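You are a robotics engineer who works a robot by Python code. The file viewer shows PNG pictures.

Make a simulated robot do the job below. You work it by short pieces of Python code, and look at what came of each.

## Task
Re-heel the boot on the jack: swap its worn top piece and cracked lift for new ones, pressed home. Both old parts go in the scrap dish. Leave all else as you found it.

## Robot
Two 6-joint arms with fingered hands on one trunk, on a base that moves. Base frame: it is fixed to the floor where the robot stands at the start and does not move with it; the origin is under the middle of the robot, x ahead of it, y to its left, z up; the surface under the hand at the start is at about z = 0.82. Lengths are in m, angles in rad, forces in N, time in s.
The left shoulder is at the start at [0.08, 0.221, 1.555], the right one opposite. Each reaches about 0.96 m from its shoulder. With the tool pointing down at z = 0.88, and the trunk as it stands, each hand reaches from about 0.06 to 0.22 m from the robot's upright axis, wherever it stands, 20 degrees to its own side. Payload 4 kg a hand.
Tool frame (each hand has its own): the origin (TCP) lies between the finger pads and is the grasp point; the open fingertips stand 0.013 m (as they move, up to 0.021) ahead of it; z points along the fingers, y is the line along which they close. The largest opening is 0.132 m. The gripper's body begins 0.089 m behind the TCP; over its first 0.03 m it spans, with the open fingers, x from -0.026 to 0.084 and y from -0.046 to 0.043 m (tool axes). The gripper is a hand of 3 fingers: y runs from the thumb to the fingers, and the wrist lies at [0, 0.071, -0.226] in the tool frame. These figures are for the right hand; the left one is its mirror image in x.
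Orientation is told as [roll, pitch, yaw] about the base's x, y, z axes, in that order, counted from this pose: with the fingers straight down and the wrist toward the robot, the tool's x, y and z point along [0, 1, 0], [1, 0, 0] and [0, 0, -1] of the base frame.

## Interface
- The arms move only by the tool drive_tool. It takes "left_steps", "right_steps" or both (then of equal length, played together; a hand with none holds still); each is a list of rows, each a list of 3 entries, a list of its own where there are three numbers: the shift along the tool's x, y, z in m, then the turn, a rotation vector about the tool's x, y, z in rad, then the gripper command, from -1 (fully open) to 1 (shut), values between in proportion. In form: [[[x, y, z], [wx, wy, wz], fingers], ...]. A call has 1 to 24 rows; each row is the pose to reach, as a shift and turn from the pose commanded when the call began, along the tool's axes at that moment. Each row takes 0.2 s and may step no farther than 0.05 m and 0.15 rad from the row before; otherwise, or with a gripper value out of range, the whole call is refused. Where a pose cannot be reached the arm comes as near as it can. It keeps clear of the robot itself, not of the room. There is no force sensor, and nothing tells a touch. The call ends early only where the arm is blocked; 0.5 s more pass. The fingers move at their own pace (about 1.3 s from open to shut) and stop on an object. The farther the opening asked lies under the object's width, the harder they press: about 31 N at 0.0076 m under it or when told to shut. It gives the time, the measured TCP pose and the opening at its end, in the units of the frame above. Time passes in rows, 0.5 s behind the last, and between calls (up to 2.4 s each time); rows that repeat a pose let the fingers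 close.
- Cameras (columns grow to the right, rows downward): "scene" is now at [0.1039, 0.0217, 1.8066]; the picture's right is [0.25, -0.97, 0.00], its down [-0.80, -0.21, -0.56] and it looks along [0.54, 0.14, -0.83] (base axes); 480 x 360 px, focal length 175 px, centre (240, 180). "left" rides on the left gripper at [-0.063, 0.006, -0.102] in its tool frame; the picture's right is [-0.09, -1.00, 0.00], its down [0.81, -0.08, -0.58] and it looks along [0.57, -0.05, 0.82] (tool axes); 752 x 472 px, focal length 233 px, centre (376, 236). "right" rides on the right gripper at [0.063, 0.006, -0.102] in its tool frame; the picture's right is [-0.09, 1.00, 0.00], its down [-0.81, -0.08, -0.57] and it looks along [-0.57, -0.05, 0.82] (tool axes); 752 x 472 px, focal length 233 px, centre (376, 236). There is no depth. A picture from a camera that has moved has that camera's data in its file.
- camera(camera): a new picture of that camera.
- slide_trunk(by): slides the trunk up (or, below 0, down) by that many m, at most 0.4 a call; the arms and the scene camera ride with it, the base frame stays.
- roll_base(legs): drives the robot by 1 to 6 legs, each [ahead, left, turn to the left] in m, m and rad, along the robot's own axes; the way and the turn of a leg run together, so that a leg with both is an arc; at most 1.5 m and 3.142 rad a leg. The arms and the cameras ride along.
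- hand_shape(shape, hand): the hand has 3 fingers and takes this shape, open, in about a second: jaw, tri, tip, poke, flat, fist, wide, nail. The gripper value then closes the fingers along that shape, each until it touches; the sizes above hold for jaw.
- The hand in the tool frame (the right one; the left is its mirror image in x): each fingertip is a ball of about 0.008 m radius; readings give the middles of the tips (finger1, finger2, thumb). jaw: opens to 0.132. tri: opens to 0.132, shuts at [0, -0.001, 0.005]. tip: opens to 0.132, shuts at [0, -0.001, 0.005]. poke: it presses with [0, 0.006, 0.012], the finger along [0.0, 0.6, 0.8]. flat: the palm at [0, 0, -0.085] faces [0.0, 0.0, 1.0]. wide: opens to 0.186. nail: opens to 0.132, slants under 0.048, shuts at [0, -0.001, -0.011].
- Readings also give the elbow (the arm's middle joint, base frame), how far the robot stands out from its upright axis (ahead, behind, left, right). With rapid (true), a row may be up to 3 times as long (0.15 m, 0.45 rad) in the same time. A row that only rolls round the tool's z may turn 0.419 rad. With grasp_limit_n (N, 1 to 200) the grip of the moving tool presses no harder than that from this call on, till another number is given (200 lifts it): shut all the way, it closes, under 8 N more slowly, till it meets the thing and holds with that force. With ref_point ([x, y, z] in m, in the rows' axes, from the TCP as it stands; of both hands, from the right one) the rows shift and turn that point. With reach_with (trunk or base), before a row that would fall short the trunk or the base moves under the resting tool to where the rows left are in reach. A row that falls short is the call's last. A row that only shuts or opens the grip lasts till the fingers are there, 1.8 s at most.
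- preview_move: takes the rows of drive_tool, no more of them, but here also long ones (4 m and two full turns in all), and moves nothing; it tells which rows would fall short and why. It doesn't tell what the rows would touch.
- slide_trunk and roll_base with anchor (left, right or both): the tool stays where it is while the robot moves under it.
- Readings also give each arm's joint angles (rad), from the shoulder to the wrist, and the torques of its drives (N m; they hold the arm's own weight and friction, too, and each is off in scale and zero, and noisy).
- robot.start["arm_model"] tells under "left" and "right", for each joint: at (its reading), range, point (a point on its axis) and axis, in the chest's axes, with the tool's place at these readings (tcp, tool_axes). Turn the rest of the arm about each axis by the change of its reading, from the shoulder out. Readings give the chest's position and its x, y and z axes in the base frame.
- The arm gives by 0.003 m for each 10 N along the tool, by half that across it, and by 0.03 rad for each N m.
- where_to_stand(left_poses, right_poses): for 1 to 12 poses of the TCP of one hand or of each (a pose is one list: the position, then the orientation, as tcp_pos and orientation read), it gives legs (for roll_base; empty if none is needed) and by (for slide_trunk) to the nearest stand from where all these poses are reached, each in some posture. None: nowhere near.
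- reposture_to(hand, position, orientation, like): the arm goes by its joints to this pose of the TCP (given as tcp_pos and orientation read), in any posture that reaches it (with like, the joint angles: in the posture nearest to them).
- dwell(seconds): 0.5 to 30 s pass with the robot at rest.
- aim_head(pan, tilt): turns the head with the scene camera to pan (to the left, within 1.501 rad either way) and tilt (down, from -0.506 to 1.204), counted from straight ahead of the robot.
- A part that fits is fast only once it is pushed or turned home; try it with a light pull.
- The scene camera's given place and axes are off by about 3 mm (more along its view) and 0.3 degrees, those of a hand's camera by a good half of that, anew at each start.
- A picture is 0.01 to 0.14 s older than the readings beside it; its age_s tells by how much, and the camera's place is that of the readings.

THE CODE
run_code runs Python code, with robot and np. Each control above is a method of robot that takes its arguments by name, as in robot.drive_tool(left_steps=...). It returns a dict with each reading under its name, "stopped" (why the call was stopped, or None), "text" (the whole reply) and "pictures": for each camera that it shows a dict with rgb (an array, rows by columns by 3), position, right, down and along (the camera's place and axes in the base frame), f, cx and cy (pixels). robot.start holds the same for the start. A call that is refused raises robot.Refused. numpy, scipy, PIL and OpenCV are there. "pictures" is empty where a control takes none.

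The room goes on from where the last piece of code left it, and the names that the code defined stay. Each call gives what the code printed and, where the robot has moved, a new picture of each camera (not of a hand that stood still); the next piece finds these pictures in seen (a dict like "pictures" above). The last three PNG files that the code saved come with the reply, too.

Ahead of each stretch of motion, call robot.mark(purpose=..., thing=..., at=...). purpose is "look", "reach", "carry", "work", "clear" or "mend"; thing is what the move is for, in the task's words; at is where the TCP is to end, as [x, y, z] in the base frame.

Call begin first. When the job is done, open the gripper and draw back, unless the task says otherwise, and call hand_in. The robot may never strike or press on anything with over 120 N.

Request:
begin()

```text
The code runs in /workdir/runs/start0.
clock: 0.0
left_tcp_pos: [0.3006, 0.7228, 1.021]
left_orientation: [0.0, -0.002, 0.0]
left_finger_gap: 0.1318
left_shape: jaw
left_fingertips: [[-0.012, 0.0736, 0.0055], [0.0118, 0.0736, 0.0051], [-0.0001, -0.0751, 0.0042]]
left_joint angles: [1.047, 0.564, 0.0, 1.091, -0.646, -1.965, -1.208]
left_joint torques: [-1.25, 19.74, 1.01, 6.65, -0.6, -0.19, 0.03]
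left_elbow: [0.1964, 0.4226, 1.2587]
right_tcp_pos: [0.5643, 0.0533, 0.9866]
right_orientation: [-0.003, 0.002, -0.001]
right_finger_gap: 0.1319
right_shape: jaw
right_fingertips: [[0.012, 0.0739, 0.0046], [-0.0124, 0.0741, 0.0048], [-0.0007, -0.0748, 0.0041]]
right_joint angles: [-0.459, 0.761, 0.0, 0.637, 0.321, -2.019, 0.506]
right_joint torques: [-0.27, 22.35, 2.36, 4.95, 0.29, -0.19, -0.02]
right_elbow: [0.3355, -0.0941, 1.3079]
trunk travel left (down, up): [-0.808, 0.032]
robot x, y, heading: [-0.0011, -0.0024, 0.0]
stands out: [0.701, 0.29, 0.774, 0.313]
chest position: [0.004, 0.0037, 1.5554]
chest axes: [[1.0, 0.0, -0.0027], [0.0, 1.0, -0.0021], [0.0027, 0.0021, 1.0]]
head pan, tilt: [0.253, 0.972]
at 0 s; pictures: scene, right, left
```

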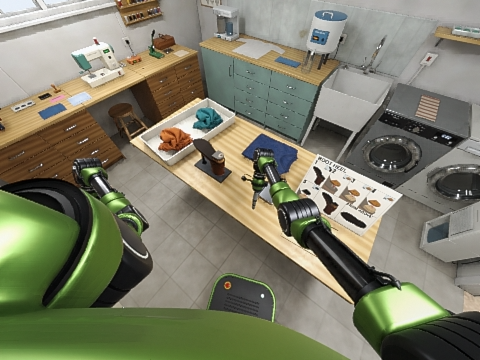

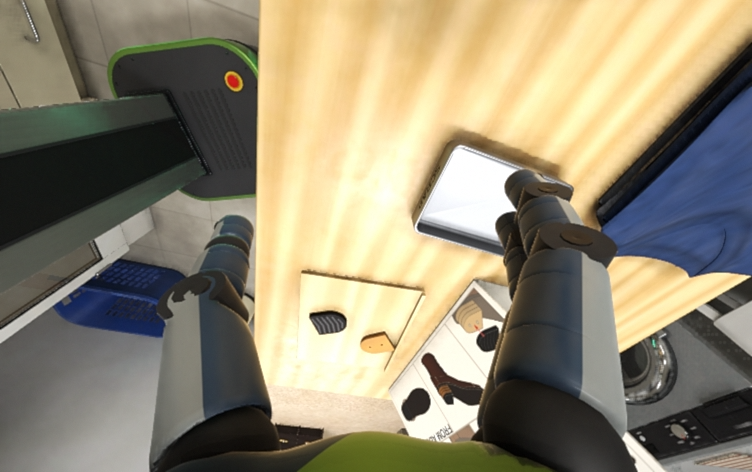

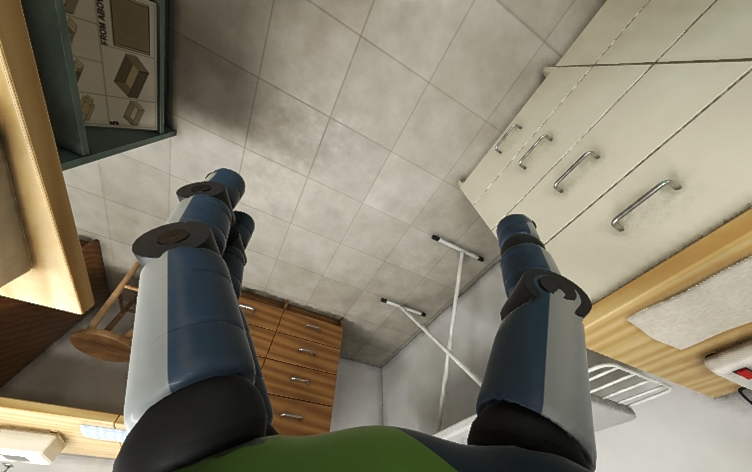

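```python
from PIL import Image
import os, json
print(os.getcwd())
print(robot.start.keys())
P=robot.start['pictures']
for k,v in P.items():
    print(k,{a:b for a,b in v.items() if a!='rgb'})
def crop(pic,box,s,name):
    im=Image.fromarray(np.asarray(pic['rgb']).astype(np.uint8)).crop(box)
    im=im.resize((int(im.width*s),int(im.height*s)),Image.BICUBIC); im.save(name)
crop(P['scene'],(120,80,420,300),4,'a.png')
crop(P['right'],(280,240,540,450),5,'b.png')
print(robot.start['arm_model'])
print(robot.start['text'])
```

```text
/workdir/runs/start0
dict_keys(['stopped', 'text', 'clock', 'left_tcp_pos', 'left_orientation', 'left_finger_gap', 'left_shape', 'left_fingertips', 'left_joint angles', 'left_joint torques', 'left_elbow', 'right_tcp_pos', 'right_orientation', 'right_finger_gap', 'right_shape', 'right_fingertips', 'right_joint angles', 'right_joint torques', 'right_elbow', 'trunk travel left (down, up)', 'robot x, y, heading', 'stands out', 'chest position', 'chest axes', 'head pan, tilt', 'pictures', 'arm_model'])
scene {'position': array([0.1039, 0.0217, 1.8066]), 'right': array([ 0.2509, -0.968 ,  0.0014]), 'down': array([-0.8014, -0.2085, -0.5607]), 'along': array([ 0.543 ,  0.1396, -0.828 ]), 'f': 175.1, 'cx': 240.0, 'cy': 180.0, 'age_s': 0.048}
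right {'position': array([0.5725, 0.1169, 1.0887]), 'right': array([ 0.9956, -0.0936, -0.0027]), 'down': array([-0.0749, -0.8136,  0.5765]), 'along': array([-0.0561, -0.5738, -0.8171]), 'f': 233.0, 'cx': 376.0, 'cy': 236.0, 'age_s': 0.043}
left {'position': array([0.3062, 0.6603, 1.1238]), 'right': array([-0.9957, -0.0928,  0.0015]), 'down': array([-0.0751,  0.8151,  0.5744]), 'along': array([-0.0545,  0.5718, -0.8185]), 'f': 233.0, 'cx': 376.0, 'cy': 236.0, 'age_s': 0.03}
{'left': {'at': [1.04755, 0.56426, 0.0, 1.09118, -0.64577, -1.96454, -1.2069], 'range': [[-1.8675, 1.8675], [-1.15192, 2.16421], [0.0, 0.0], [0.03491, 2.56563], [-2.86234, 2.86234], [-2.00713, 2.00713], [-3.00197, 3.00197]], 'point': [[0.0756, 0.2173, 0.1044], [0.0759, 0.2175, 0.0008], [0.1062, 0.2698, -0.0941], [0.1929, 0.4196, -0.295], [0.2491, 0.5169, -0.3232], [0.3648, 0.7176, -0.3028], [0.3201, 0.7178, -0.3567]], 'axis': [[-0.0027, -0.0021, 1.0], [0.8662, -0.4997, 0.0012], [0.0, 0.0, 0.0], [0.8662, -0.4997, 0.0012], [-0.4977, -0.8629, -0.0877], [0.7188, -0.3537, -0.5985], [0.6392, -0.0023, 0.769]], 'slides': [False, False, False, False, False, False, False], 'tcp': [0.2952, 0.7183, -0.5288], 'tool_axes': [[-0.0003, 1.0, 0.0032], [1.0, 0.0003, 0.0046], [0.0046, 0.0032, -1.0]]}, 'right': {'at': [-0.45885, 0.76114, 0.0, 0.63635, 0.32166, -2.01987, 0.50545], 'range': [[-1.8675, 1.8675], [-1.15192, 2.16421], [0.0, 0.0], [0.03491, 2.56563], [-2.86234, 2.86234], [-2.00713, 2.00713], [-3.00197, 3.00197]], 'point': [[0.0756, -0.2243, 0.1035], [0.0759, -0.2241, -0.0001], [0.1457, -0.1896, -0.0813], [0.3331, -0.0969, -0.2445], [0.424, -0.0519, -0.3004], [0.6295, 0.0497, -0.3398], [0.5847, 0.0498, -0.3936]], 'axis': [[0.0027, 0.0021, -1.0], [0.443, -0.8965, -0.0007], [0.0, 0.0, 0.0], [0.443, -0.8965, -0.0007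], [0.8836, 0.4367, -0.1692], [0.3722, -0.874, -0.3124], [-0.6397, 0.0023, -0.7686]], 'slides': [False, False, False, False, False, False, False], 'tcp': [0.5597, 0.0504, -0.5657], 'tool_axes': [[0.0, 1.0, 0.003], [1.0, 0.0, 0.0041], [0.0041, 0.003, -1.0]]}}
clock: 0.0
left_tcp_pos: [0.3006, 0.7228, 1.021]
left_orientation: [0.0, -0.002, 0.0]
left_finger_gap: 0.1318
left_shape: jaw
left_fingertips: [[-0.012, 0.0736, 0.0055], [0.0118, 0.0736, 0.0051], [-0.0001, -0.0751, 0.0042]]
left_joint angles: [1.047, 0.564, 0.0, 1.091, -0.646, -1.965, -1.208]
left_joint torques: [-1.25, 19.74, 1.01, 6.65, -0.6, -0.19, 0.03]
left_elbow: [0.1964, 0.4226, 1.2587]
right_tcp_pos: [0.5643, 0.0533, 0.9866]
right_orientation: [-0.003, 0.002, -0.001]
right_finger_gap: 0.1319
right_shape: jaw
right_fingertips: [[0.012, 0.0739, 0.0046], [-0.0124, 0.0741, 0.0048], [-0.0007, -0.0748, 0.0041]]
right_joint angles: [-0.459, 0.761, 0.0, 0.637, 0.321, -2.019, 0.506]
right_joint torques: [-0.27, 22.35, 2.36, 4.95, 0.29, -0.19, -0.02]
right_elbow: [0.3355, -0.0941, 1.3079]
trunk travel left (down, up): [-0.808, 0.032]
robot x, y, heading: [-0.0011, -0.0024, 0.0]
stands out: [0.701, 0.29, 0.774, 0.313]
chest position: [0.004, 0.0037, 1.5554]
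chest axes: [[1.0, 0.0, -0.0027], [0.0, 1.0, -0.0021], [0.0027, 0.0021, 1.0]]
head pan, tilt: [0.253, 0.972]
at 0 s; pictures: a.png, b.png
```

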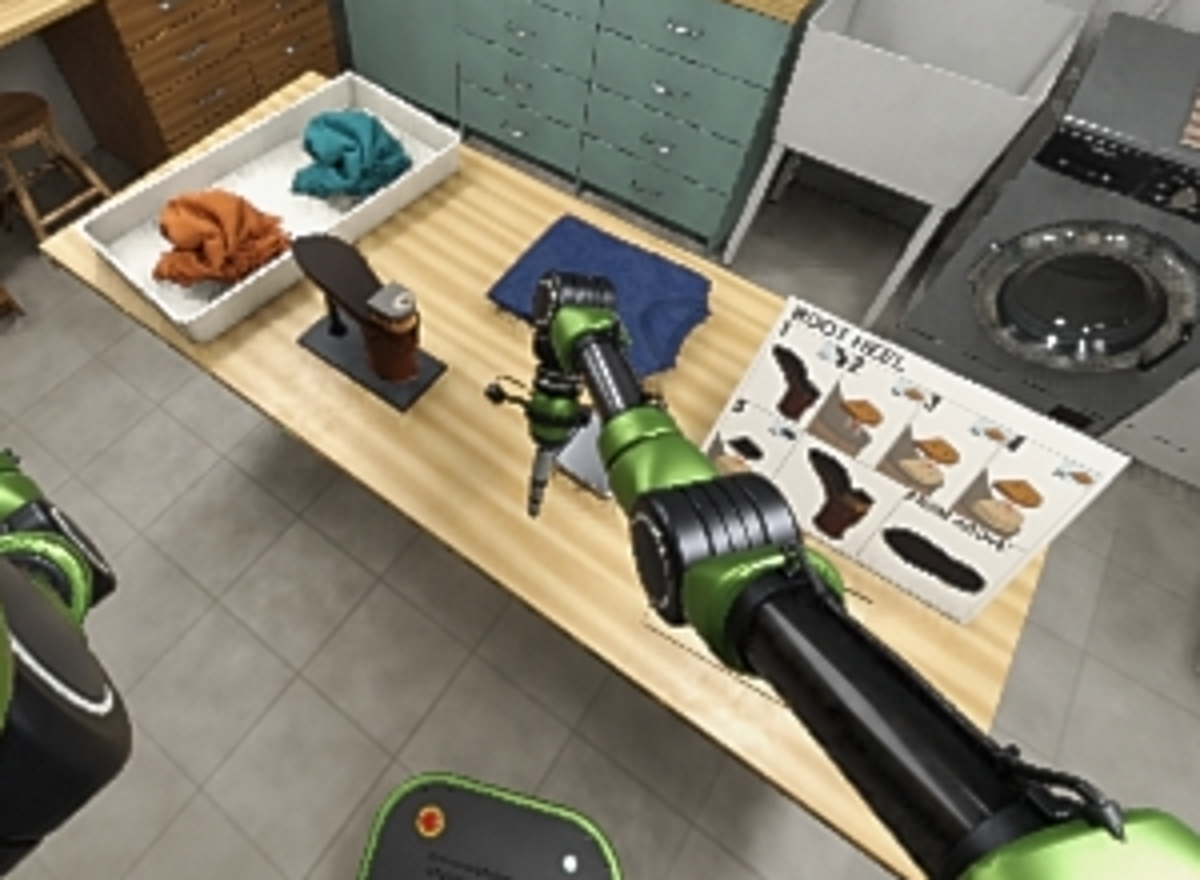

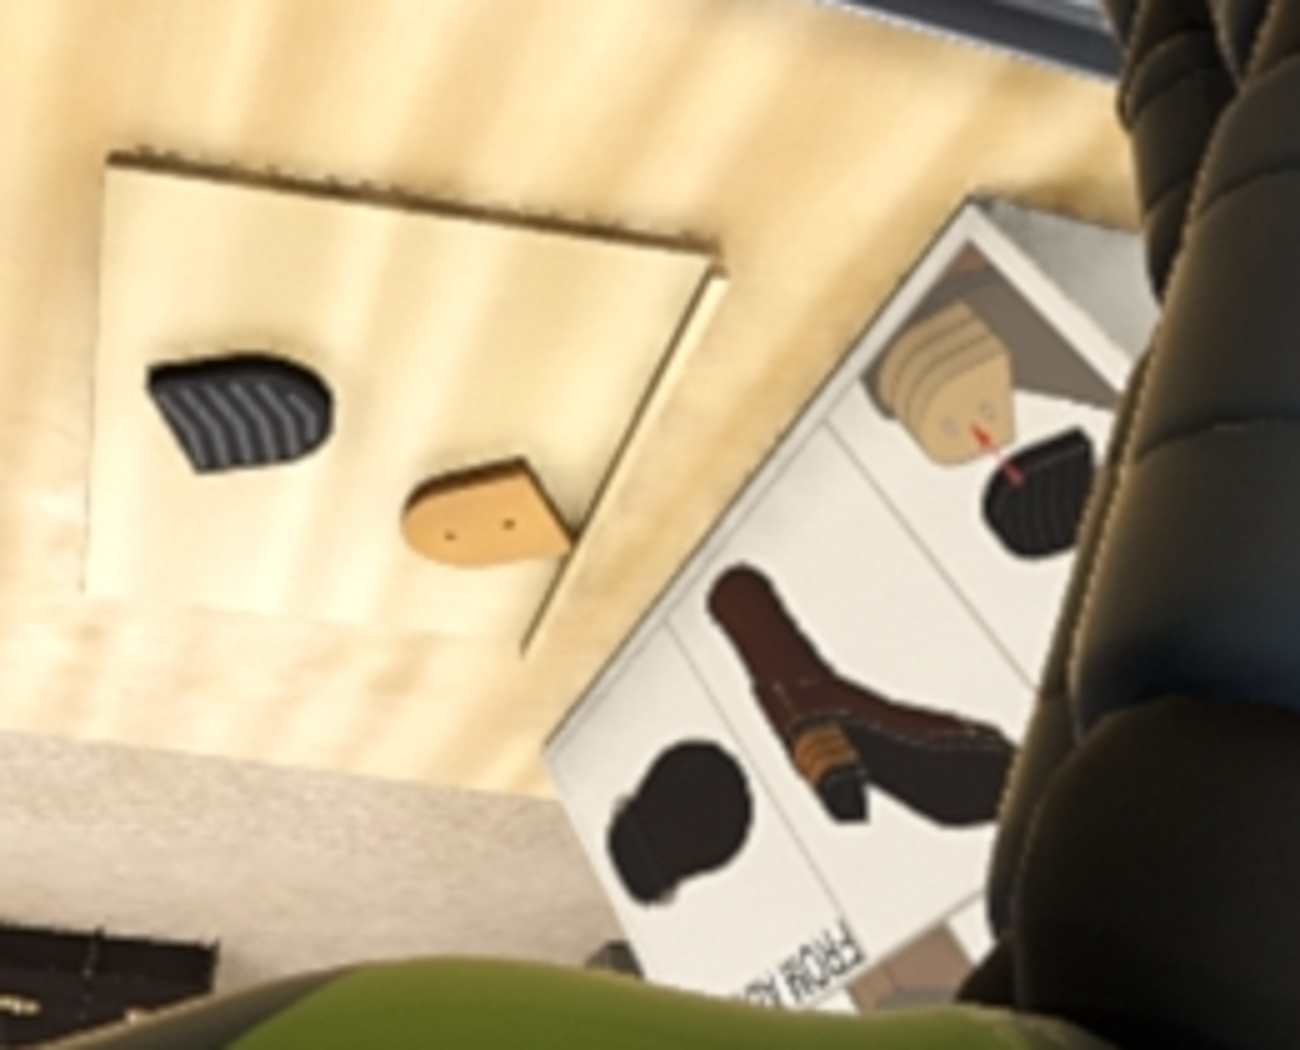

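```python
import cv2
from scipy.spatial.transform import Rotation as Rot
np.set_printoptions(precision=4,suppress=True)
def ray(p,u,v):
    d=np.array(p['along'])+np.array(p['right'])*(u-p['cx'])/p['f']+np.array(p['down'])*(v-p['cy'])/p['f']
    return d/np.linalg.norm(d)
def onz(p,u,v,z):
    d=ray(p,u,v); o=np.array(p['position']); return o+d*(z-o[2])/d[2]
def proj(p,X):
    d=np.asarray(X,float)-np.array(p['position'])
    z=d@np.array(p['along'])
    return np.stack([p['cx']+p['f']*(d@np.array(p['right']))/z,p['cy']+p['f']*(d@np.array(p['down']))/z],-1)
def tri(obs):
    A=np.zeros((3,3));b=np.zeros(3)
    for p,u,v in obs:
        d=ray(p,u,v);M=np.eye(3)-np.outer(d,d);A+=M;b+=M@np.array(p['position'])
    X=np.linalg.solve(A,b)
    return X,[proj(p,X)-np.array([u,v]) for p,u,v in obs]
def avg(cam,n=6):
    ps=[robot.camera(camera=cam)['pictures'][cam] for i in range(n)]
    p=dict(ps[-1]); p['rgb']=np.mean([q['rgb'].astype(float) for q in ps],0).round().astype(np.uint8); return p
def ortho(p,x0,x1,y0,y1,z,res=0.0005,name=None,grid=0.02):
    # up = +x, left=+y
    xs=np.arange(x1,x0,-res); ys=np.arange(y1,y0,-res)
    X,Y=np.meshgrid(xs,ys,indexing='ij')
    uv=proj(p,np.stack([X,Y,np.full_like(X,z)],-1)).astype(np.float32)
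    im=cv2.remap(np.ascontiguousarray(p['rgb']),uv[...,0]-0.5,uv[...,1]-0.5,cv2.INTER_CUBIC)
    if grid:
        for x in np.arange(np.ceil(x0/grid)*grid,x1,grid):
            r=int(round((x1-x)/res)); cv2.line(im,(0,r),(12,r),(255,0,0),1); cv2.putText(im,'%.3f'%x,(14,r+4),0,0.4,(255,0,0),1)
        for y in np.arange(np.ceil(y0/grid)*grid,y1,grid):
            c=int(round((y1-y)/res)); cv2.line(im,(c,0),(c,12),(255,0,0),1); cv2.putText(im,'%.3f'%y,(c-20,24),0,0.4,(255,0,0),1)
        for x in np.arange(np.ceil(x0/grid)*grid,x1,grid):
            for y in np.arange(np.ceil(y0/grid)*grid,y1,grid):
                cv2.circle(im,(int(round((y1-y)/res)),int(round((x1-x)/res))),1,(255,0,0),-1)
    if name: Image.fromarray(im).save(name)
    return im
S0=avg('scene',8); R0=avg('right',4)
crop(S0,(290,145,410,245),10,'a.png')
crop(S0,(180,128,245,193),16,'b.png')
ortho(R0,0.35,0.85,-0.5,0.15,0.82,0.0006,'c.png',0.05)
```

```text
at 0 s; pictures: a.png, b.png, c.png
```

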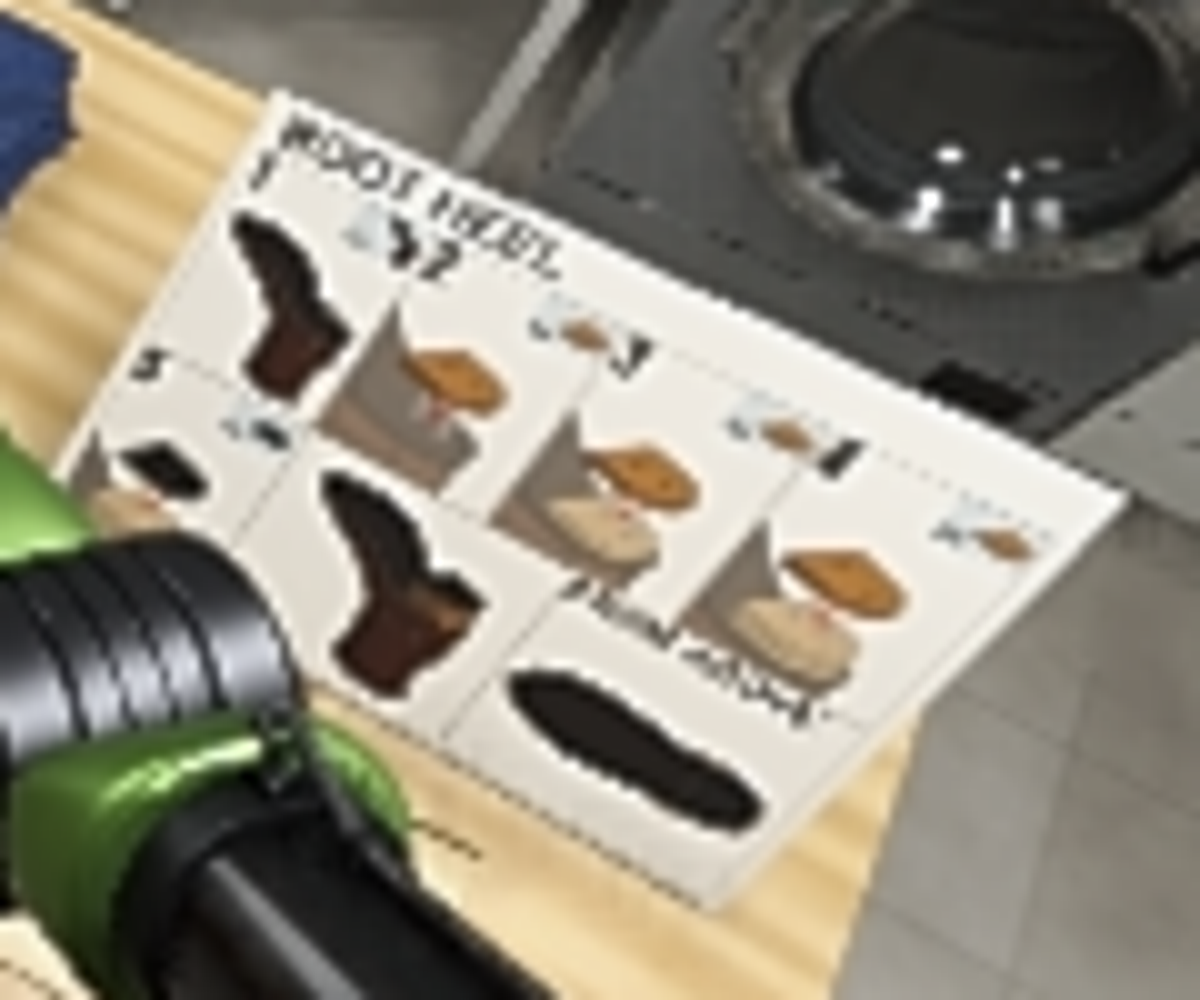

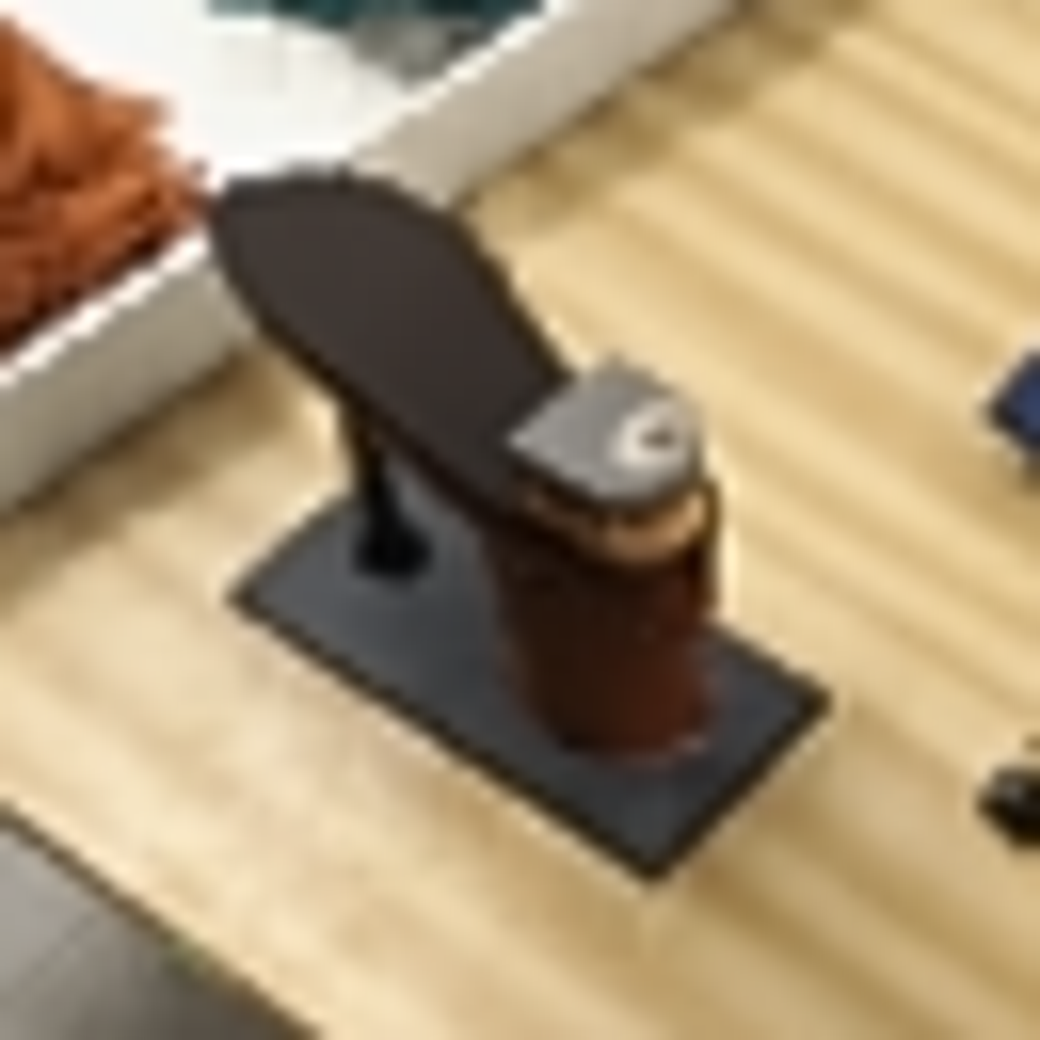

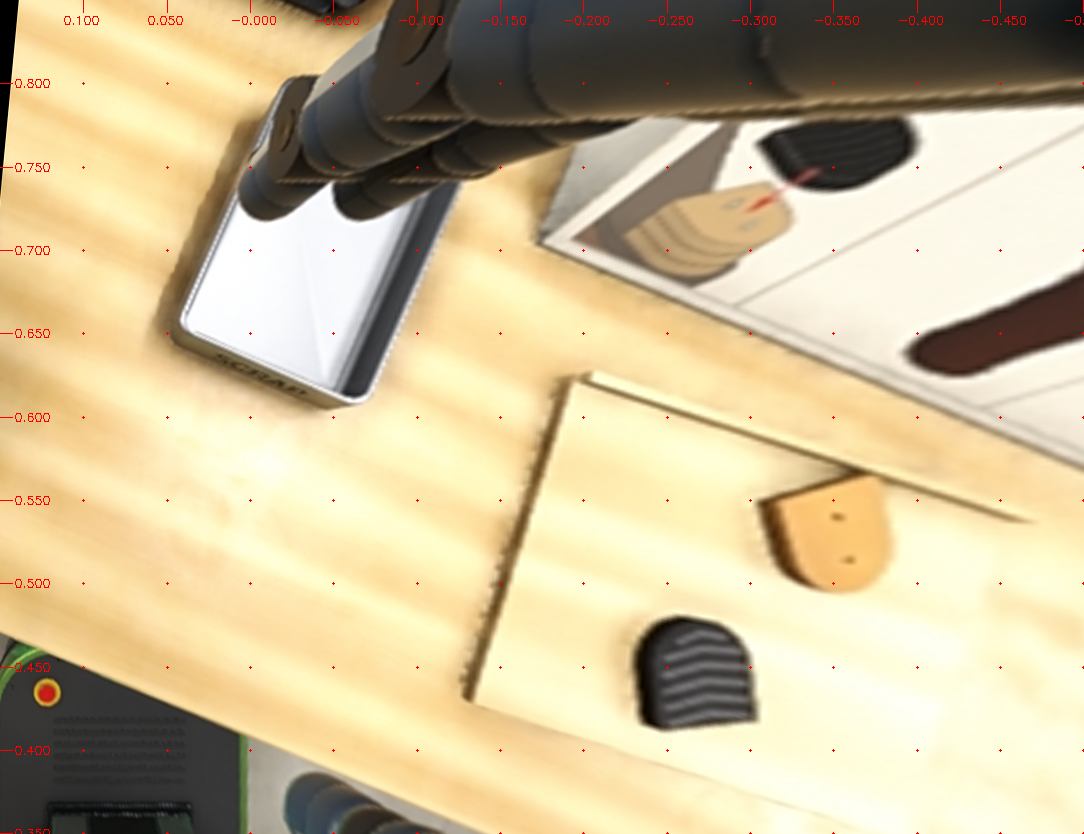

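```python
ortho(S0,0.2,1.4,-0.7,1.0,0.82,0.0015,'a.png',0.1)
def c2(u,v,box,s): return box[0]+u/s, box[1]+v/s
b=(180,128)
for nm,(u,v) in dict(jack1=(228,598),jack2=(655,880),jack3=(832,700),post=(390,555),shaft=(620,720)).items():
    print(nm,onz(S0,*c2(u,v,b,16),0.826))
for z in (0.95,0.98,1.0,1.03,1.06):
    print(z,[onz(S0,*c2(u,v,b,16),z) for u,v in ((510,440),(618,362),(620,440),(685,485))])
```

```text
jack1 [0.7869 0.536  0.826 ]
jack2 [0.6914 0.3043 0.826 ]
jack3 [0.8003 0.2586 0.826 ]
post [0.8286 0.4749 0.826 ]
shaft [0.7667 0.3447 0.826 ]
0.95 [array([0.8063, 0.3922, 0.95  ]), array([0.8586, 0.3633, 0.95  ]), array([0.8176, 0.3488, 0.95  ]), array([0.8012, 0.3158, 0.95  ])]
0.98 [array([0.7817, 0.3792, 0.98  ]), array([0.8322, 0.3513, 0.98  ]), array([0.7926, 0.3373, 0.98  ]), array([0.7768, 0.3055, 0.98  ])]
1.0 [array([0.7653, 0.3705, 1.    ]), array([0.8146, 0.3434, 1.    ]), array([0.776 , 0.3297, 1.    ]), array([0.7605, 0.2986, 1.    ])]
1.03 [array([0.7407, 0.3576, 1.03  ]), array([0.7882, 0.3314, 1.03  ]), array([0.751 , 0.3182, 1.03  ]), array([0.7361, 0.2883, 1.03  ])]
1.06 [array([0.7161, 0.3446, 1.06  ]), array([0.7617, 0.3194, 1.06  ]), array([0.726 , 0.3068, 1.06  ]), array([0.7117, 0.278 , 1.06  ])]
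at 0 s; pictures: a.png
```

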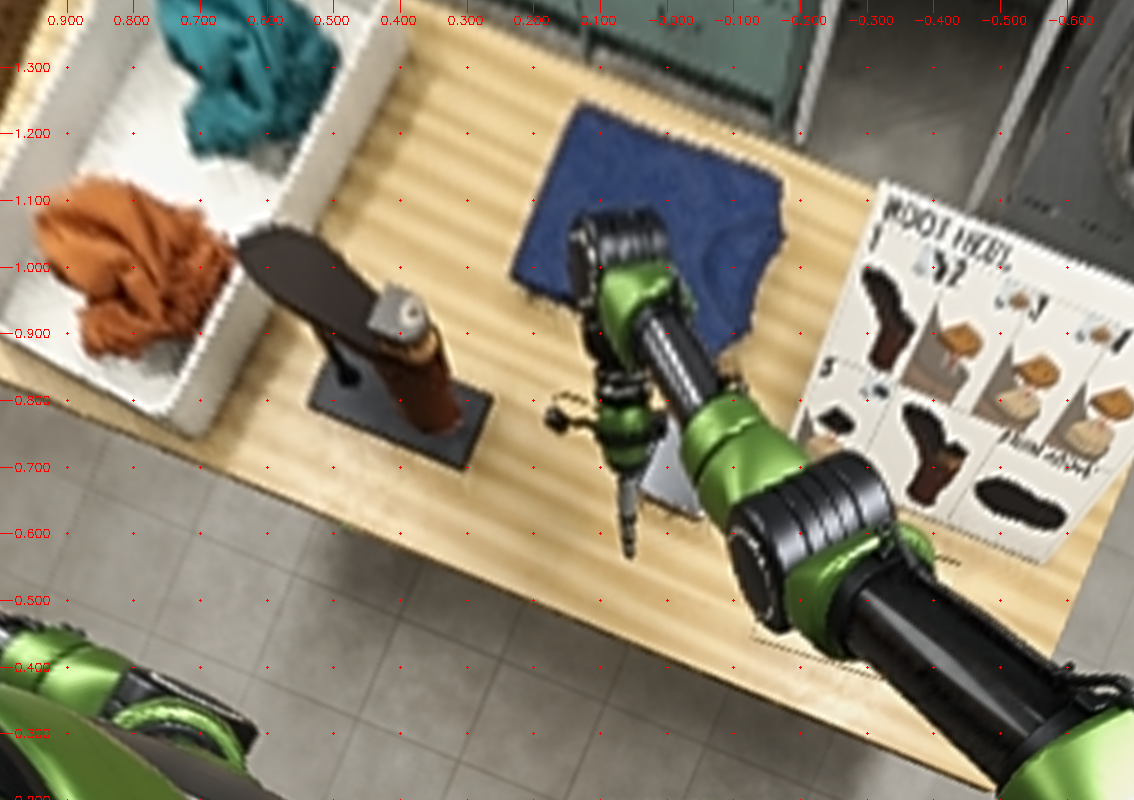

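```python
from scipy.optimize import least_squares
AM=robot.start['arm_model']
R_0=np.array([[0,1,0],[1,0,0],[0,0,-1.]]).T
def Rof(o): return Rot.from_euler('xyz',o).as_matrix()@R_0
def oof(R): return Rot.from_matrix(R@R_0.T).as_euler('xyz')
def fk(h,q,full=False):
    m=AM[h]; R=np.eye(3); t=np.zeros(3); pts=[]
    for i in range(7):
        a=np.array(m['axis'][i],float); p=np.array(m['point'][i])
        pts.append(R@p+t)
        if np.linalg.norm(a)<.5: continue
        Ri=Rot.from_rotvec(a/np.linalg.norm(a)*(q[i]-m['at'][i])).as_matrix()
        t=R@(p-Ri@p)+t; R=R@Ri
    T=R@np.array(m['tcp'])+t; A=R@np.array(m['tool_axes']).T
    return (T,A,np.array(pts)) if full else (T,A)
idx=[0,1,3,4,5,6]
def ik(h,T,A,q0):
    rg=np.array(AM[h]['range'])[idx]
    def f(x):
        q=np.zeros(7);q[idx]=x;t,a=fk(h,q)
        return np.r_[t-T,0.2*Rot.from_matrix(a@A.T).as_rotvec()]
    x0=np.clip(np.array(q0)[idx],rg[:,0]+1e-3,rg[:,1]-1e-3)
    r=least_squares(f,x0,bounds=(rg[:,0],rg[:,1]),max_nfev=60)
    q=np.zeros(7);q[idx]=r.x
    return q,np.linalg.norm(r.fun)
def Rz(a): return Rot.from_euler('z',a).as_matrix()
def tochest(st,P,R):
    # st=(x,y,heading,chest z)
    Z=Rz(st[2]); c=np.array([st[0],st[1],st[3]])+Z@np.array([0.005,0.006,0])
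    return Z.T@(np.array(P)-c),Z.T@R
hd=np.radians(-22.4); nn=np.array([np.cos(hd),np.sin(hd)]); ll=np.array([-np.sin(hd),np.cos(hd)])
q0=np.array(AM['right']['at'])
pts=dict(heel=(0.76,0.33,1.02),heelup=(0.76,0.33,1.10),dish=(0.68,-0.03,0.86),top=(0.445,-0.27,0.84),lift=(0.53,-0.35,0.84))
for (a,l,z) in [(0.05,0.45,1.35),(0.05,0.4,1.25)]:
    xy=a*nn+l*ll; st=(xy[0],xy[1],hd,z); print(st)
    for k,P in pts.items():
        out=[]
        for sgn in (1,-1):
            q=q0.copy(); 
            for yaw in np.arange(-22,-22+sgn*241,sgn*30):
                T,A=tochest(st,P,Rof([0,0,np.radians(yaw)]))
                q,e=ik('right',T,A,q)
                out.append((yaw,e<1e-3,q[4:].round(1)))
        out.sort(key=lambda t:t[0])
        print(k,[o[0] for o in out if o[1]])
```

```text
(np.float64(0.217708971038239), np.float64(0.3969921963080272), np.float64(-0.3909537524467298), 1.35)
heel []
heelup []
dish []
top []
lift []
(np.float64(0.19865545222072528), np.float64(0.35076489462741156), np.float64(-0.3909537524467298), 1.25)
heel []
heelup []
dish []
top []
lift []
at 0 s; pictures: none, as the robot has not moved
```

```python
print(fk('right',q0))
st=(0,0,0,1.5554)
T,A=tochest(st,robot.start['right_tcp_pos'],Rof([0,0,0])); print(T,A); print(ik('right',T,A,q0))
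xy=0.05*nn+0.45*ll; st=(xy[0],xy[1],hd,1.35)
for k,P in pts.items():
    T,A=tochest(st,P,Rof([0,0,hd])); print(k,T,ik('right',T,A,q0))
```

```text
(array([ 0.5597,  0.0504, -0.5657]), array([[ 0.    ,  1.    ,  0.0041],
       [ 1.    ,  0.    ,  0.003 ],
       [ 0.003 ,  0.0041, -1.    ]]))
[ 0.5593  0.0473 -0.5688] [[ 0.  1.  0.]
 [ 1.  0.  0.]
 [ 0.  0. -1.]]
(array([-0.455 ,  0.7714,  0.    ,  0.6048,  0.3164, -2.0071,  0.497 ]), np.float64(0.000894811059727837))
heel [ 0.5219  0.1387 -0.33  ] (array([-0.6312,  1.3608,  0.    ,  0.0349,  0.4386, -2.0071,  0.7888]), np.float64(0.06846371875709419))
heelup [ 0.5219  0.1387 -0.25  ] (array([-0.644 ,  1.4697,  0.    ,  0.0349,  0.474 , -2.0071,  0.9198]), np.float64(0.09904614210017734))
dish [ 0.5851 -0.2246 -0.49  ] (array([ 0.002 ,  1.1174,  0.    ,  0.0349, -0.0031, -2.0071, -0.0012]), np.float64(0.054520822452538975))
top [ 0.4593 -0.5361 -0.51  ] (array([ 0.602 ,  1.0851,  0.    ,  0.0349, -0.3941, -1.9536, -0.5923]), np.float64(0.06366218379157731))
lift [ 0.5684 -0.5776 -0.51  ] (array([ 0.562 ,  1.0646,  0.    ,  0.2114, -0.3696, -1.8693, -0.5618]), np.float64(0.0014496833061661226))
at 0 s; pictures: none, as the robot has not moved
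```

```python
def rv(a,th):
    K=np.array([[0,-a[2],a[1]],[a[2],0,-a[0]],[-a[1],a[0],0]]); return np.eye(3)+np.sin(th)*K+(1-np.cos(th))*K@K
AX={h:[np.array(a,float)/max(np.linalg.norm(a),1e-9) for a in AM[h]['axis']] for h in AM}
PT={h:[np.array(a,float) for a in AM[h]['point']] for h in AM}
def fkj(h,q):
    m=AM[h]; R=np.eye(3); t=np.zeros(3); ps=[];ax=[]
    for i in idx:
        a=AX[h][i];p=PT[h][i]; ps.append(R@p+t); ax.append(R@a)
        Ri=rv(a,q[i]-m['at'][i]); t=R@(p-Ri@p)+t; R=R@Ri
    T=R@np.array(m['tcp'])+t; A=R@np.array(m['tool_axes']).T
    ps=np.array(ps);ax=np.array(ax)
    J=np.vstack([np.cross(ax,T-ps).T,ax.T])
    return T,A,J,ps
def ik(h,T,A,q0,n=40):
    rg=np.array(AM[h]['range']); q=np.clip(np.array(q0,float),rg[:,0],rg[:,1])
    W=np.array([1,1,1,.25,.25,.25])
    for i in range(n):
        t,a,J,_=fkj(h,q)
        e=np.r_[T-t,Rot.from_matrix(A@a.T).as_rotvec()]*W
        if np.linalg.norm(e)<1e-4: break
        J=J*W[:,None]
        dq=J.T@np.linalg.solve(J@J.T+1e-4*np.eye(6),e)
        dq*=min(1,0.5/np.abs(dq).max())
        q[idx]+=dq; q=np.clip(q,rg[:,0],rg[:,1])
    return q,np.linalg.norm(e)
def allik(h,T,A):
    sols=[]
    for s in ([0,.6,0,1.2,0,-1.2,0],[0,.6,0,1.2,1.2,-1.2,1.5],[0,.6,0,1.2,-1.2,-1.2,-1.5],[0,.6,0,1.2,1.2,1,1.5],[0,.6,0,1.2,-1.2,1,-1.5],[0,.6,0,1.2,0,-1,2.8],[0,.6,0,1.2,0,-1,-2.8],[0,.6,0,1.2,2.3,1,0],[0,.6,0,1.2,-2.3,1,0]):
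        q,e=ik(h,T,A,s)
        if e<1e-3 and not any(np.abs(q-x).max()<0.1 for x in sols): sols.append(q)
    return sols
xy=0.05*nn+0.45*ll; st=(xy[0],xy[1],hd,1.42)
for k in ('heel','dish','top','lift'):
    print(k)
    for yaw in range(-202,159,30):
        T,A=tochest(st,pts[k],Rof([0,0,np.radians(yaw)]))
        print('  ',yaw,[list(map(float,s[idx].round(1))) for s in allik('right',T,A)])
```

```text
heel
   -202 [[-0.8, 0.5, 1.6, -0.5, -1.6, -2.5], [-0.8, 0.5, 1.6, 2.7, 1.6, 0.6]]
   -172 [[-0.7, 0.4, 1.7, -0.1, -1.4, -3.0]]
   -142 [[-0.6, 0.4, 1.7, 0.3, -1.5, 2.8]]
   -112 [[-0.6, 0.5, 1.6, 0.6, -1.6, 2.3], [-0.6, 0.5, 1.6, -2.6, 1.6, -0.8]]
   -82 [[-0.6, 0.6, 1.4, 0.7, -1.9, 1.9], [-0.6, 0.6, 1.4, -2.4, 1.9, -1.3]]
   -52 []
   -22 []
   8 []
   38 []
   68 []
   98 []
   128 [[-0.8, 0.6, 1.5, -0.7, -1.8, -2.1], [-0.8, 0.6, 1.5, 2.5, 1.8, 1.1]]
   158 [[-0.8, 0.5, 1.6, -0.5, -1.6, -2.5], [-0.8, 0.5, 1.6, 2.7, 1.6, 0.6]]
dish
   -202 []
   -172 [[0.1, 0.2, 1.6, 0.4, -1.2, 2.5], [0.1, 0.2, 1.6, -2.7, 1.2, -0.7]]
   -142 [[0.1, 0.3, 1.5, 0.6, -1.5, 2.0], [0.1, 0.3, 1.5, -2.5, 1.5, -1.2]]
   -112 [[0.1, 0.4, 1.3, 0.7, -1.8, 1.5], [0.1, 0.4, 1.3, -2.4, 1.8, -1.6]]
   -82 []
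   -52 []
   -22 []
   8 []
   38 [[-0.1, 0.5, 1.2, -0.6, -2.0, -1.1], [-0.1, 0.5, 1.2, 2.5, 2.0, 2.0]]
   68 [[-0.1, 0.4, 1.3, -0.7, -1.7, -1.5], [-0.1, 0.4, 1.3, 2.4, 1.7, 1.6]]
   98 [[-0.1, 0.3, 1.5, -0.6, -1.4, -2.0], [-0.1, 0.3, 1.5, 2.5, 1.4, 1.2]]
   128 [[-0.1, 0.2, 1.6, -0.4, -1.2, -2.5], [-0.1, 0.2, 1.6, 2.7, 1.2, 0.6]]
   158 []
top
   -202 [[0.8, 0.2, 1.5, 0.5, -1.2, 2.3], [0.8, 0.2, 1.5, -2.6, 1.2, -0.9]]
   -172 [[0.8, 0.3, 1.4, 0.7, -1.5, 1.8], [0.8, 0.3, 1.4, -2.5, 1.5, -1.3]]
   -142 [[0.8, 0.4, 1.3, 0.7, -1.8, 1.4], [0.8, 0.4, 1.3, -2.5, 1.8, -1.8]]
   -112 []
   -82 []
   -52 []
   -22 []
   8 [[0.6, 0.4, 1.2, -0.7, -1.9, -1.2], [0.6, 0.4, 1.2, 2.5, 1.9, 1.9]]
   38 [[0.5, 0.3, 1.4, -0.7, -1.6, -1.7], [0.5, 0.3, 1.4, 2.4, 1.6, 1.5]]
   68 [[0.6, 0.2, 1.5, -0.6, -1.3, -2.1], [0.6, 0.2, 1.5, 2.5, 1.3, 1.0]]
   98 [[0.6, 0.1, 1.6, -0.3, -1.1, -2.7], [0.6, 0.1, 1.6, 2.8, 1.1, 0.5]]
   128 [[0.7, 0.1, 1.6, 0.1, -1.0, 2.9]]
   158 [[0.8, 0.2, 1.5, 0.5, -1.2, 2.3], [0.8, 0.2, 1.5, -2.6, 1.2, -0.9]]
lift
   -202 [[0.7, 0.5, 1.1, 0.5, -1.1, 2.3], [0.7, 0.5, 1.1, -2.6, 1.1, -0.8]]
   -172 [[0.7, 0.6, 0.9, 0.7, -1.3, 1.8], [0.7, 0.6, 0.9, -2.5, 1.3, -1.4]]
   -142 [[0.7, 0.8, 0.5, 0.7, -1.5, 1.2], [0.7, 0.8, 0.5, -2.5, 1.5, -1.9]]
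   -112 []
   -82 []
   -52 []
   -22 []
   8 []
   38 [[0.5, 0.7, 0.7, -0.7, -1.5, -1.5], [0.5, 0.7, 0.7, 2.4, 1.5, 1.7]]
   68 [[0.5, 0.5, 1.0, -0.6, -1.2, -2.0], [0.5, 0.5, 1.0, 2.5, 1.2, 1.2]]
   98 [[0.6, 0.5, 1.1, -0.4, -1.0, -2.6], [0.6, 0.5, 1.1, 2.8, 1.0, 0.6]]
   128 [[0.6, 0.4, 1.2, 0.1, -0.9, 3.0]]
   158 [[0.7, 0.5, 1.1, 0.5, -1.1, 2.3], [0.7, 0.5, 1.1, -2.6, 1.1, -0.8]]
at 0 s; pictures: none, as the robot has not moved
```

```python
for z in (0.1,0.2,0.3):
    print(z,[onz(S0,u,v,z).round(3) for u,v in ((222,274),(240,273),(268,284),(275,298),(212,295))])
print([onz(R0,u,v,0.25).round(3) for u,v in ((110,60),(200,38),(255,50),(190,198))])
def margin(h,st,P,yaw):
    T,A=tochest(st,P,Rof([0,0,np.radians(yaw)]))
    best=(-9,None)
    sh=PT[h][1]; ad=np.arctan2(T[1]-sh[1],T[0]-sh[0]); rel=(np.radians(yaw)-st[2]-ad+np.pi)%(2*np.pi)-np.pi
    s=[-ad,.5,0,1.2,-0.6*np.sin(rel),-1.6,-rel*0.95]
    q,e=ik(h,T,A,s,25)
    if e>1e-3: return -e,q
    return min(2.007-abs(q[5]),3.0-abs(q[6]),(q[3]-0.2)*0.5,2.56-q[3]),q
opts={'A':(-22,-74,94),'B':(158,106,-86),'C':(68,16,184),'D':(-112,-164,4)}
res=[]
for o,(yh,yl,yt) in opts.items():
  for a_s in (0.1,0.17,0.24,0.3):
    for l_s in (0.05,0.15,0.25,0.35):
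      for z in (1.35,1.45,1.52,1.58):
        sh=a_s*nn+l_s*ll; st=(sh[0]-0.08,sh[1]+0.218,0,z)
        m=[margin('right',st,(0.76,0.33,1.02),yh)[0],margin('right',st,(0.76,0.33,1.08),yh)[0],margin('right',st,pts['lift'],yl)[0],margin('right',st,pts['top'],yt)[0]]
        res.append((min(m),o,a_s,l_s,z,np.round(m,2)))
for o in opts:
    for r in sorted([r for r in res if r[1]==o],key=lambda r:-r[0])[:4]: print(r)
```

```text
0.1 [array([0.235, 0.214, 0.1  ]), array([0.282, 0.065, 0.1  ]), array([ 0.261, -0.183,  0.1  ]), array([ 0.179, -0.253,  0.1  ]), array([0.07 , 0.246, 0.1  ])]
0.2 [array([0.228, 0.203, 0.2  ]), array([0.271, 0.063, 0.2  ]), array([ 0.252, -0.171,  0.2  ]), array([ 0.175, -0.237,  0.2  ]), array([0.072, 0.233, 0.2  ])]
0.3 [array([0.22 , 0.191, 0.3  ]), array([0.261, 0.06 , 0.3  ]), array([ 0.243, -0.159,  0.3  ]), array([ 0.17 , -0.221,  0.3  ]), array([0.074, 0.22 , 0.3  ])]
[array([-0.19 ,  0.216,  0.25 ]), array([0.094, 0.238, 0.25 ]), array([0.235, 0.199, 0.25 ]), array([-0.201, -0.221,  0.25 ])]
(np.float64(-0.006112866240279081), 'A', 0.3, 0.05, 1.58, array([-0.01,  0.12,  0.14,  0.71]))
(np.float64(-0.014731780769676388), 'A', 0.24, 0.05, 1.52, array([-0.01,  0.07,  0.02,  0.77]))
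(np.float64(-0.0221296764465911), 'A', 0.3, 0.05, 1.52, array([ 0.12, -0.01, -0.02,  0.71]))
(np.float64(-0.03753591159589559), 'A', 0.24, 0.15, 1.58, array([ 0.06, -0.04, -0.03,  0.61]))
(np.float64(0.24336000735771027), 'B', 0.17, 0.15, 1.58, array([0.46, 0.54, 0.29, 0.24]))
(np.float64(0.16734348514572073), 'B', 0.1, 0.15, 1.52, array([0.42, 0.49, 0.28, 0.17]))
(np.float64(0.15506797159404306), 'B', 0.17, 0.25, 1.52, array([0.61, 0.48, 0.27, 0.16]))
(np.float64(0.14007088897027709), 'B', 0.24, 0.05, 1.58, array([0.29, 0.4 , 0.52, 0.14]))
(np.float64(-0.02700494734235879), 'C', 0.1, 0.15, 1.45, array([-0.01, -0.03, -0.01,  0.64]))
(np.float64(-0.030268031161854208), 'C', 0.24, 0.05, 1.52, array([-0.03, -0.01,  0.21,  0.76]))
(np.float64(-0.03716475253990593), 'C', 0.3, 0.05, 1.58, array([-0.04, -0.01,  0.36,  0.69]))
(np.float64(-0.03903511660613447), 'C', 0.17, 0.15, 1.58, array([-0.02,  0.01, -0.04,  0.48]))
(np.float64(0.3796635242382711), 'D', 0.3, 0.15, 1.58, array([0.55, 0.48, 0.42, 0.38]))
(np.float64(0.36355931476012615), 'D', 0.3, 0.25, 1.52, array([0.55, 0.4 , 0.38, 0.36]))
(np.float64(0.3172294738524516), 'D', 0.24, 0.15, 1.58, array([0.58, 0.58, 0.32, 0.35]))
(np.float64(0.2634032220870902), 'D', 0.24, 0.25, 1.52, array([0.53, 0.39, 0.26, 0.33]))
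at 0 s; pictures: none, as the robot has not moved
```

```python
L0=avg('left',3)
crop(L0,(0,0,260,330),4,'a.png')
ortho(L0,-0.3,1.6,0.0,1.6,0.0,0.002,'b.png',0.2)
for u,v in ((175,133),(165,133),(165,0),(60,160),(100,125),(92,308),(0,0),(5,20)):
    print(u,v,[onz(L0,u,v,z).round(2) for z in (0,0.15,0.3,0.82)])
```

```text
175 133 [array([1.18, 0.97, 0.  ]), array([1.07, 0.92, 0.15]), array([0.95, 0.88, 0.3 ]), array([0.54, 0.74, 0.82])]
165 133 [array([1.23, 0.97, 0.  ]), array([1.1 , 0.93, 0.15]), array([0.98, 0.89, 0.3 ]), array([0.56, 0.74, 0.82])]
165 0 [array([1.05, 0.52, 0.  ]), array([0.95, 0.54, 0.15]), array([0.85, 0.56, 0.3 ]), array([0.51, 0.62, 0.82])]
60 160 [array([1.78, 1.14, 0.  ]), array([1.58, 1.08, 0.15]), array([1.39, 1.01, 0.3 ]), array([0.7 , 0.79, 0.82])]
100 125 [array([1.5 , 0.96, 0.  ]), array([1.34, 0.92, 0.15]), array([1.18, 0.88, 0.3 ]), array([0.63, 0.74, 0.82])]
92 308 [array([2.29, 2.3 , 0.  ]), array([2.03, 2.08, 0.15]), array([1.76, 1.86, 0.3 ]), array([0.84, 1.1 , 0.82])]
0 0 [array([1.61, 0.58, 0.  ]), array([1.44, 0.59, 0.15]), array([1.26, 0.6 , 0.3 ]), array([0.66, 0.64, 0.82])]
5 20 [array([1.64, 0.63, 0.  ]), array([1.46, 0.63, 0.15]), array([1.28, 0.64, 0.3 ]), array([0.67, 0.65, 0.82])]
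at 0 s; pictures: a.png, b.png
```

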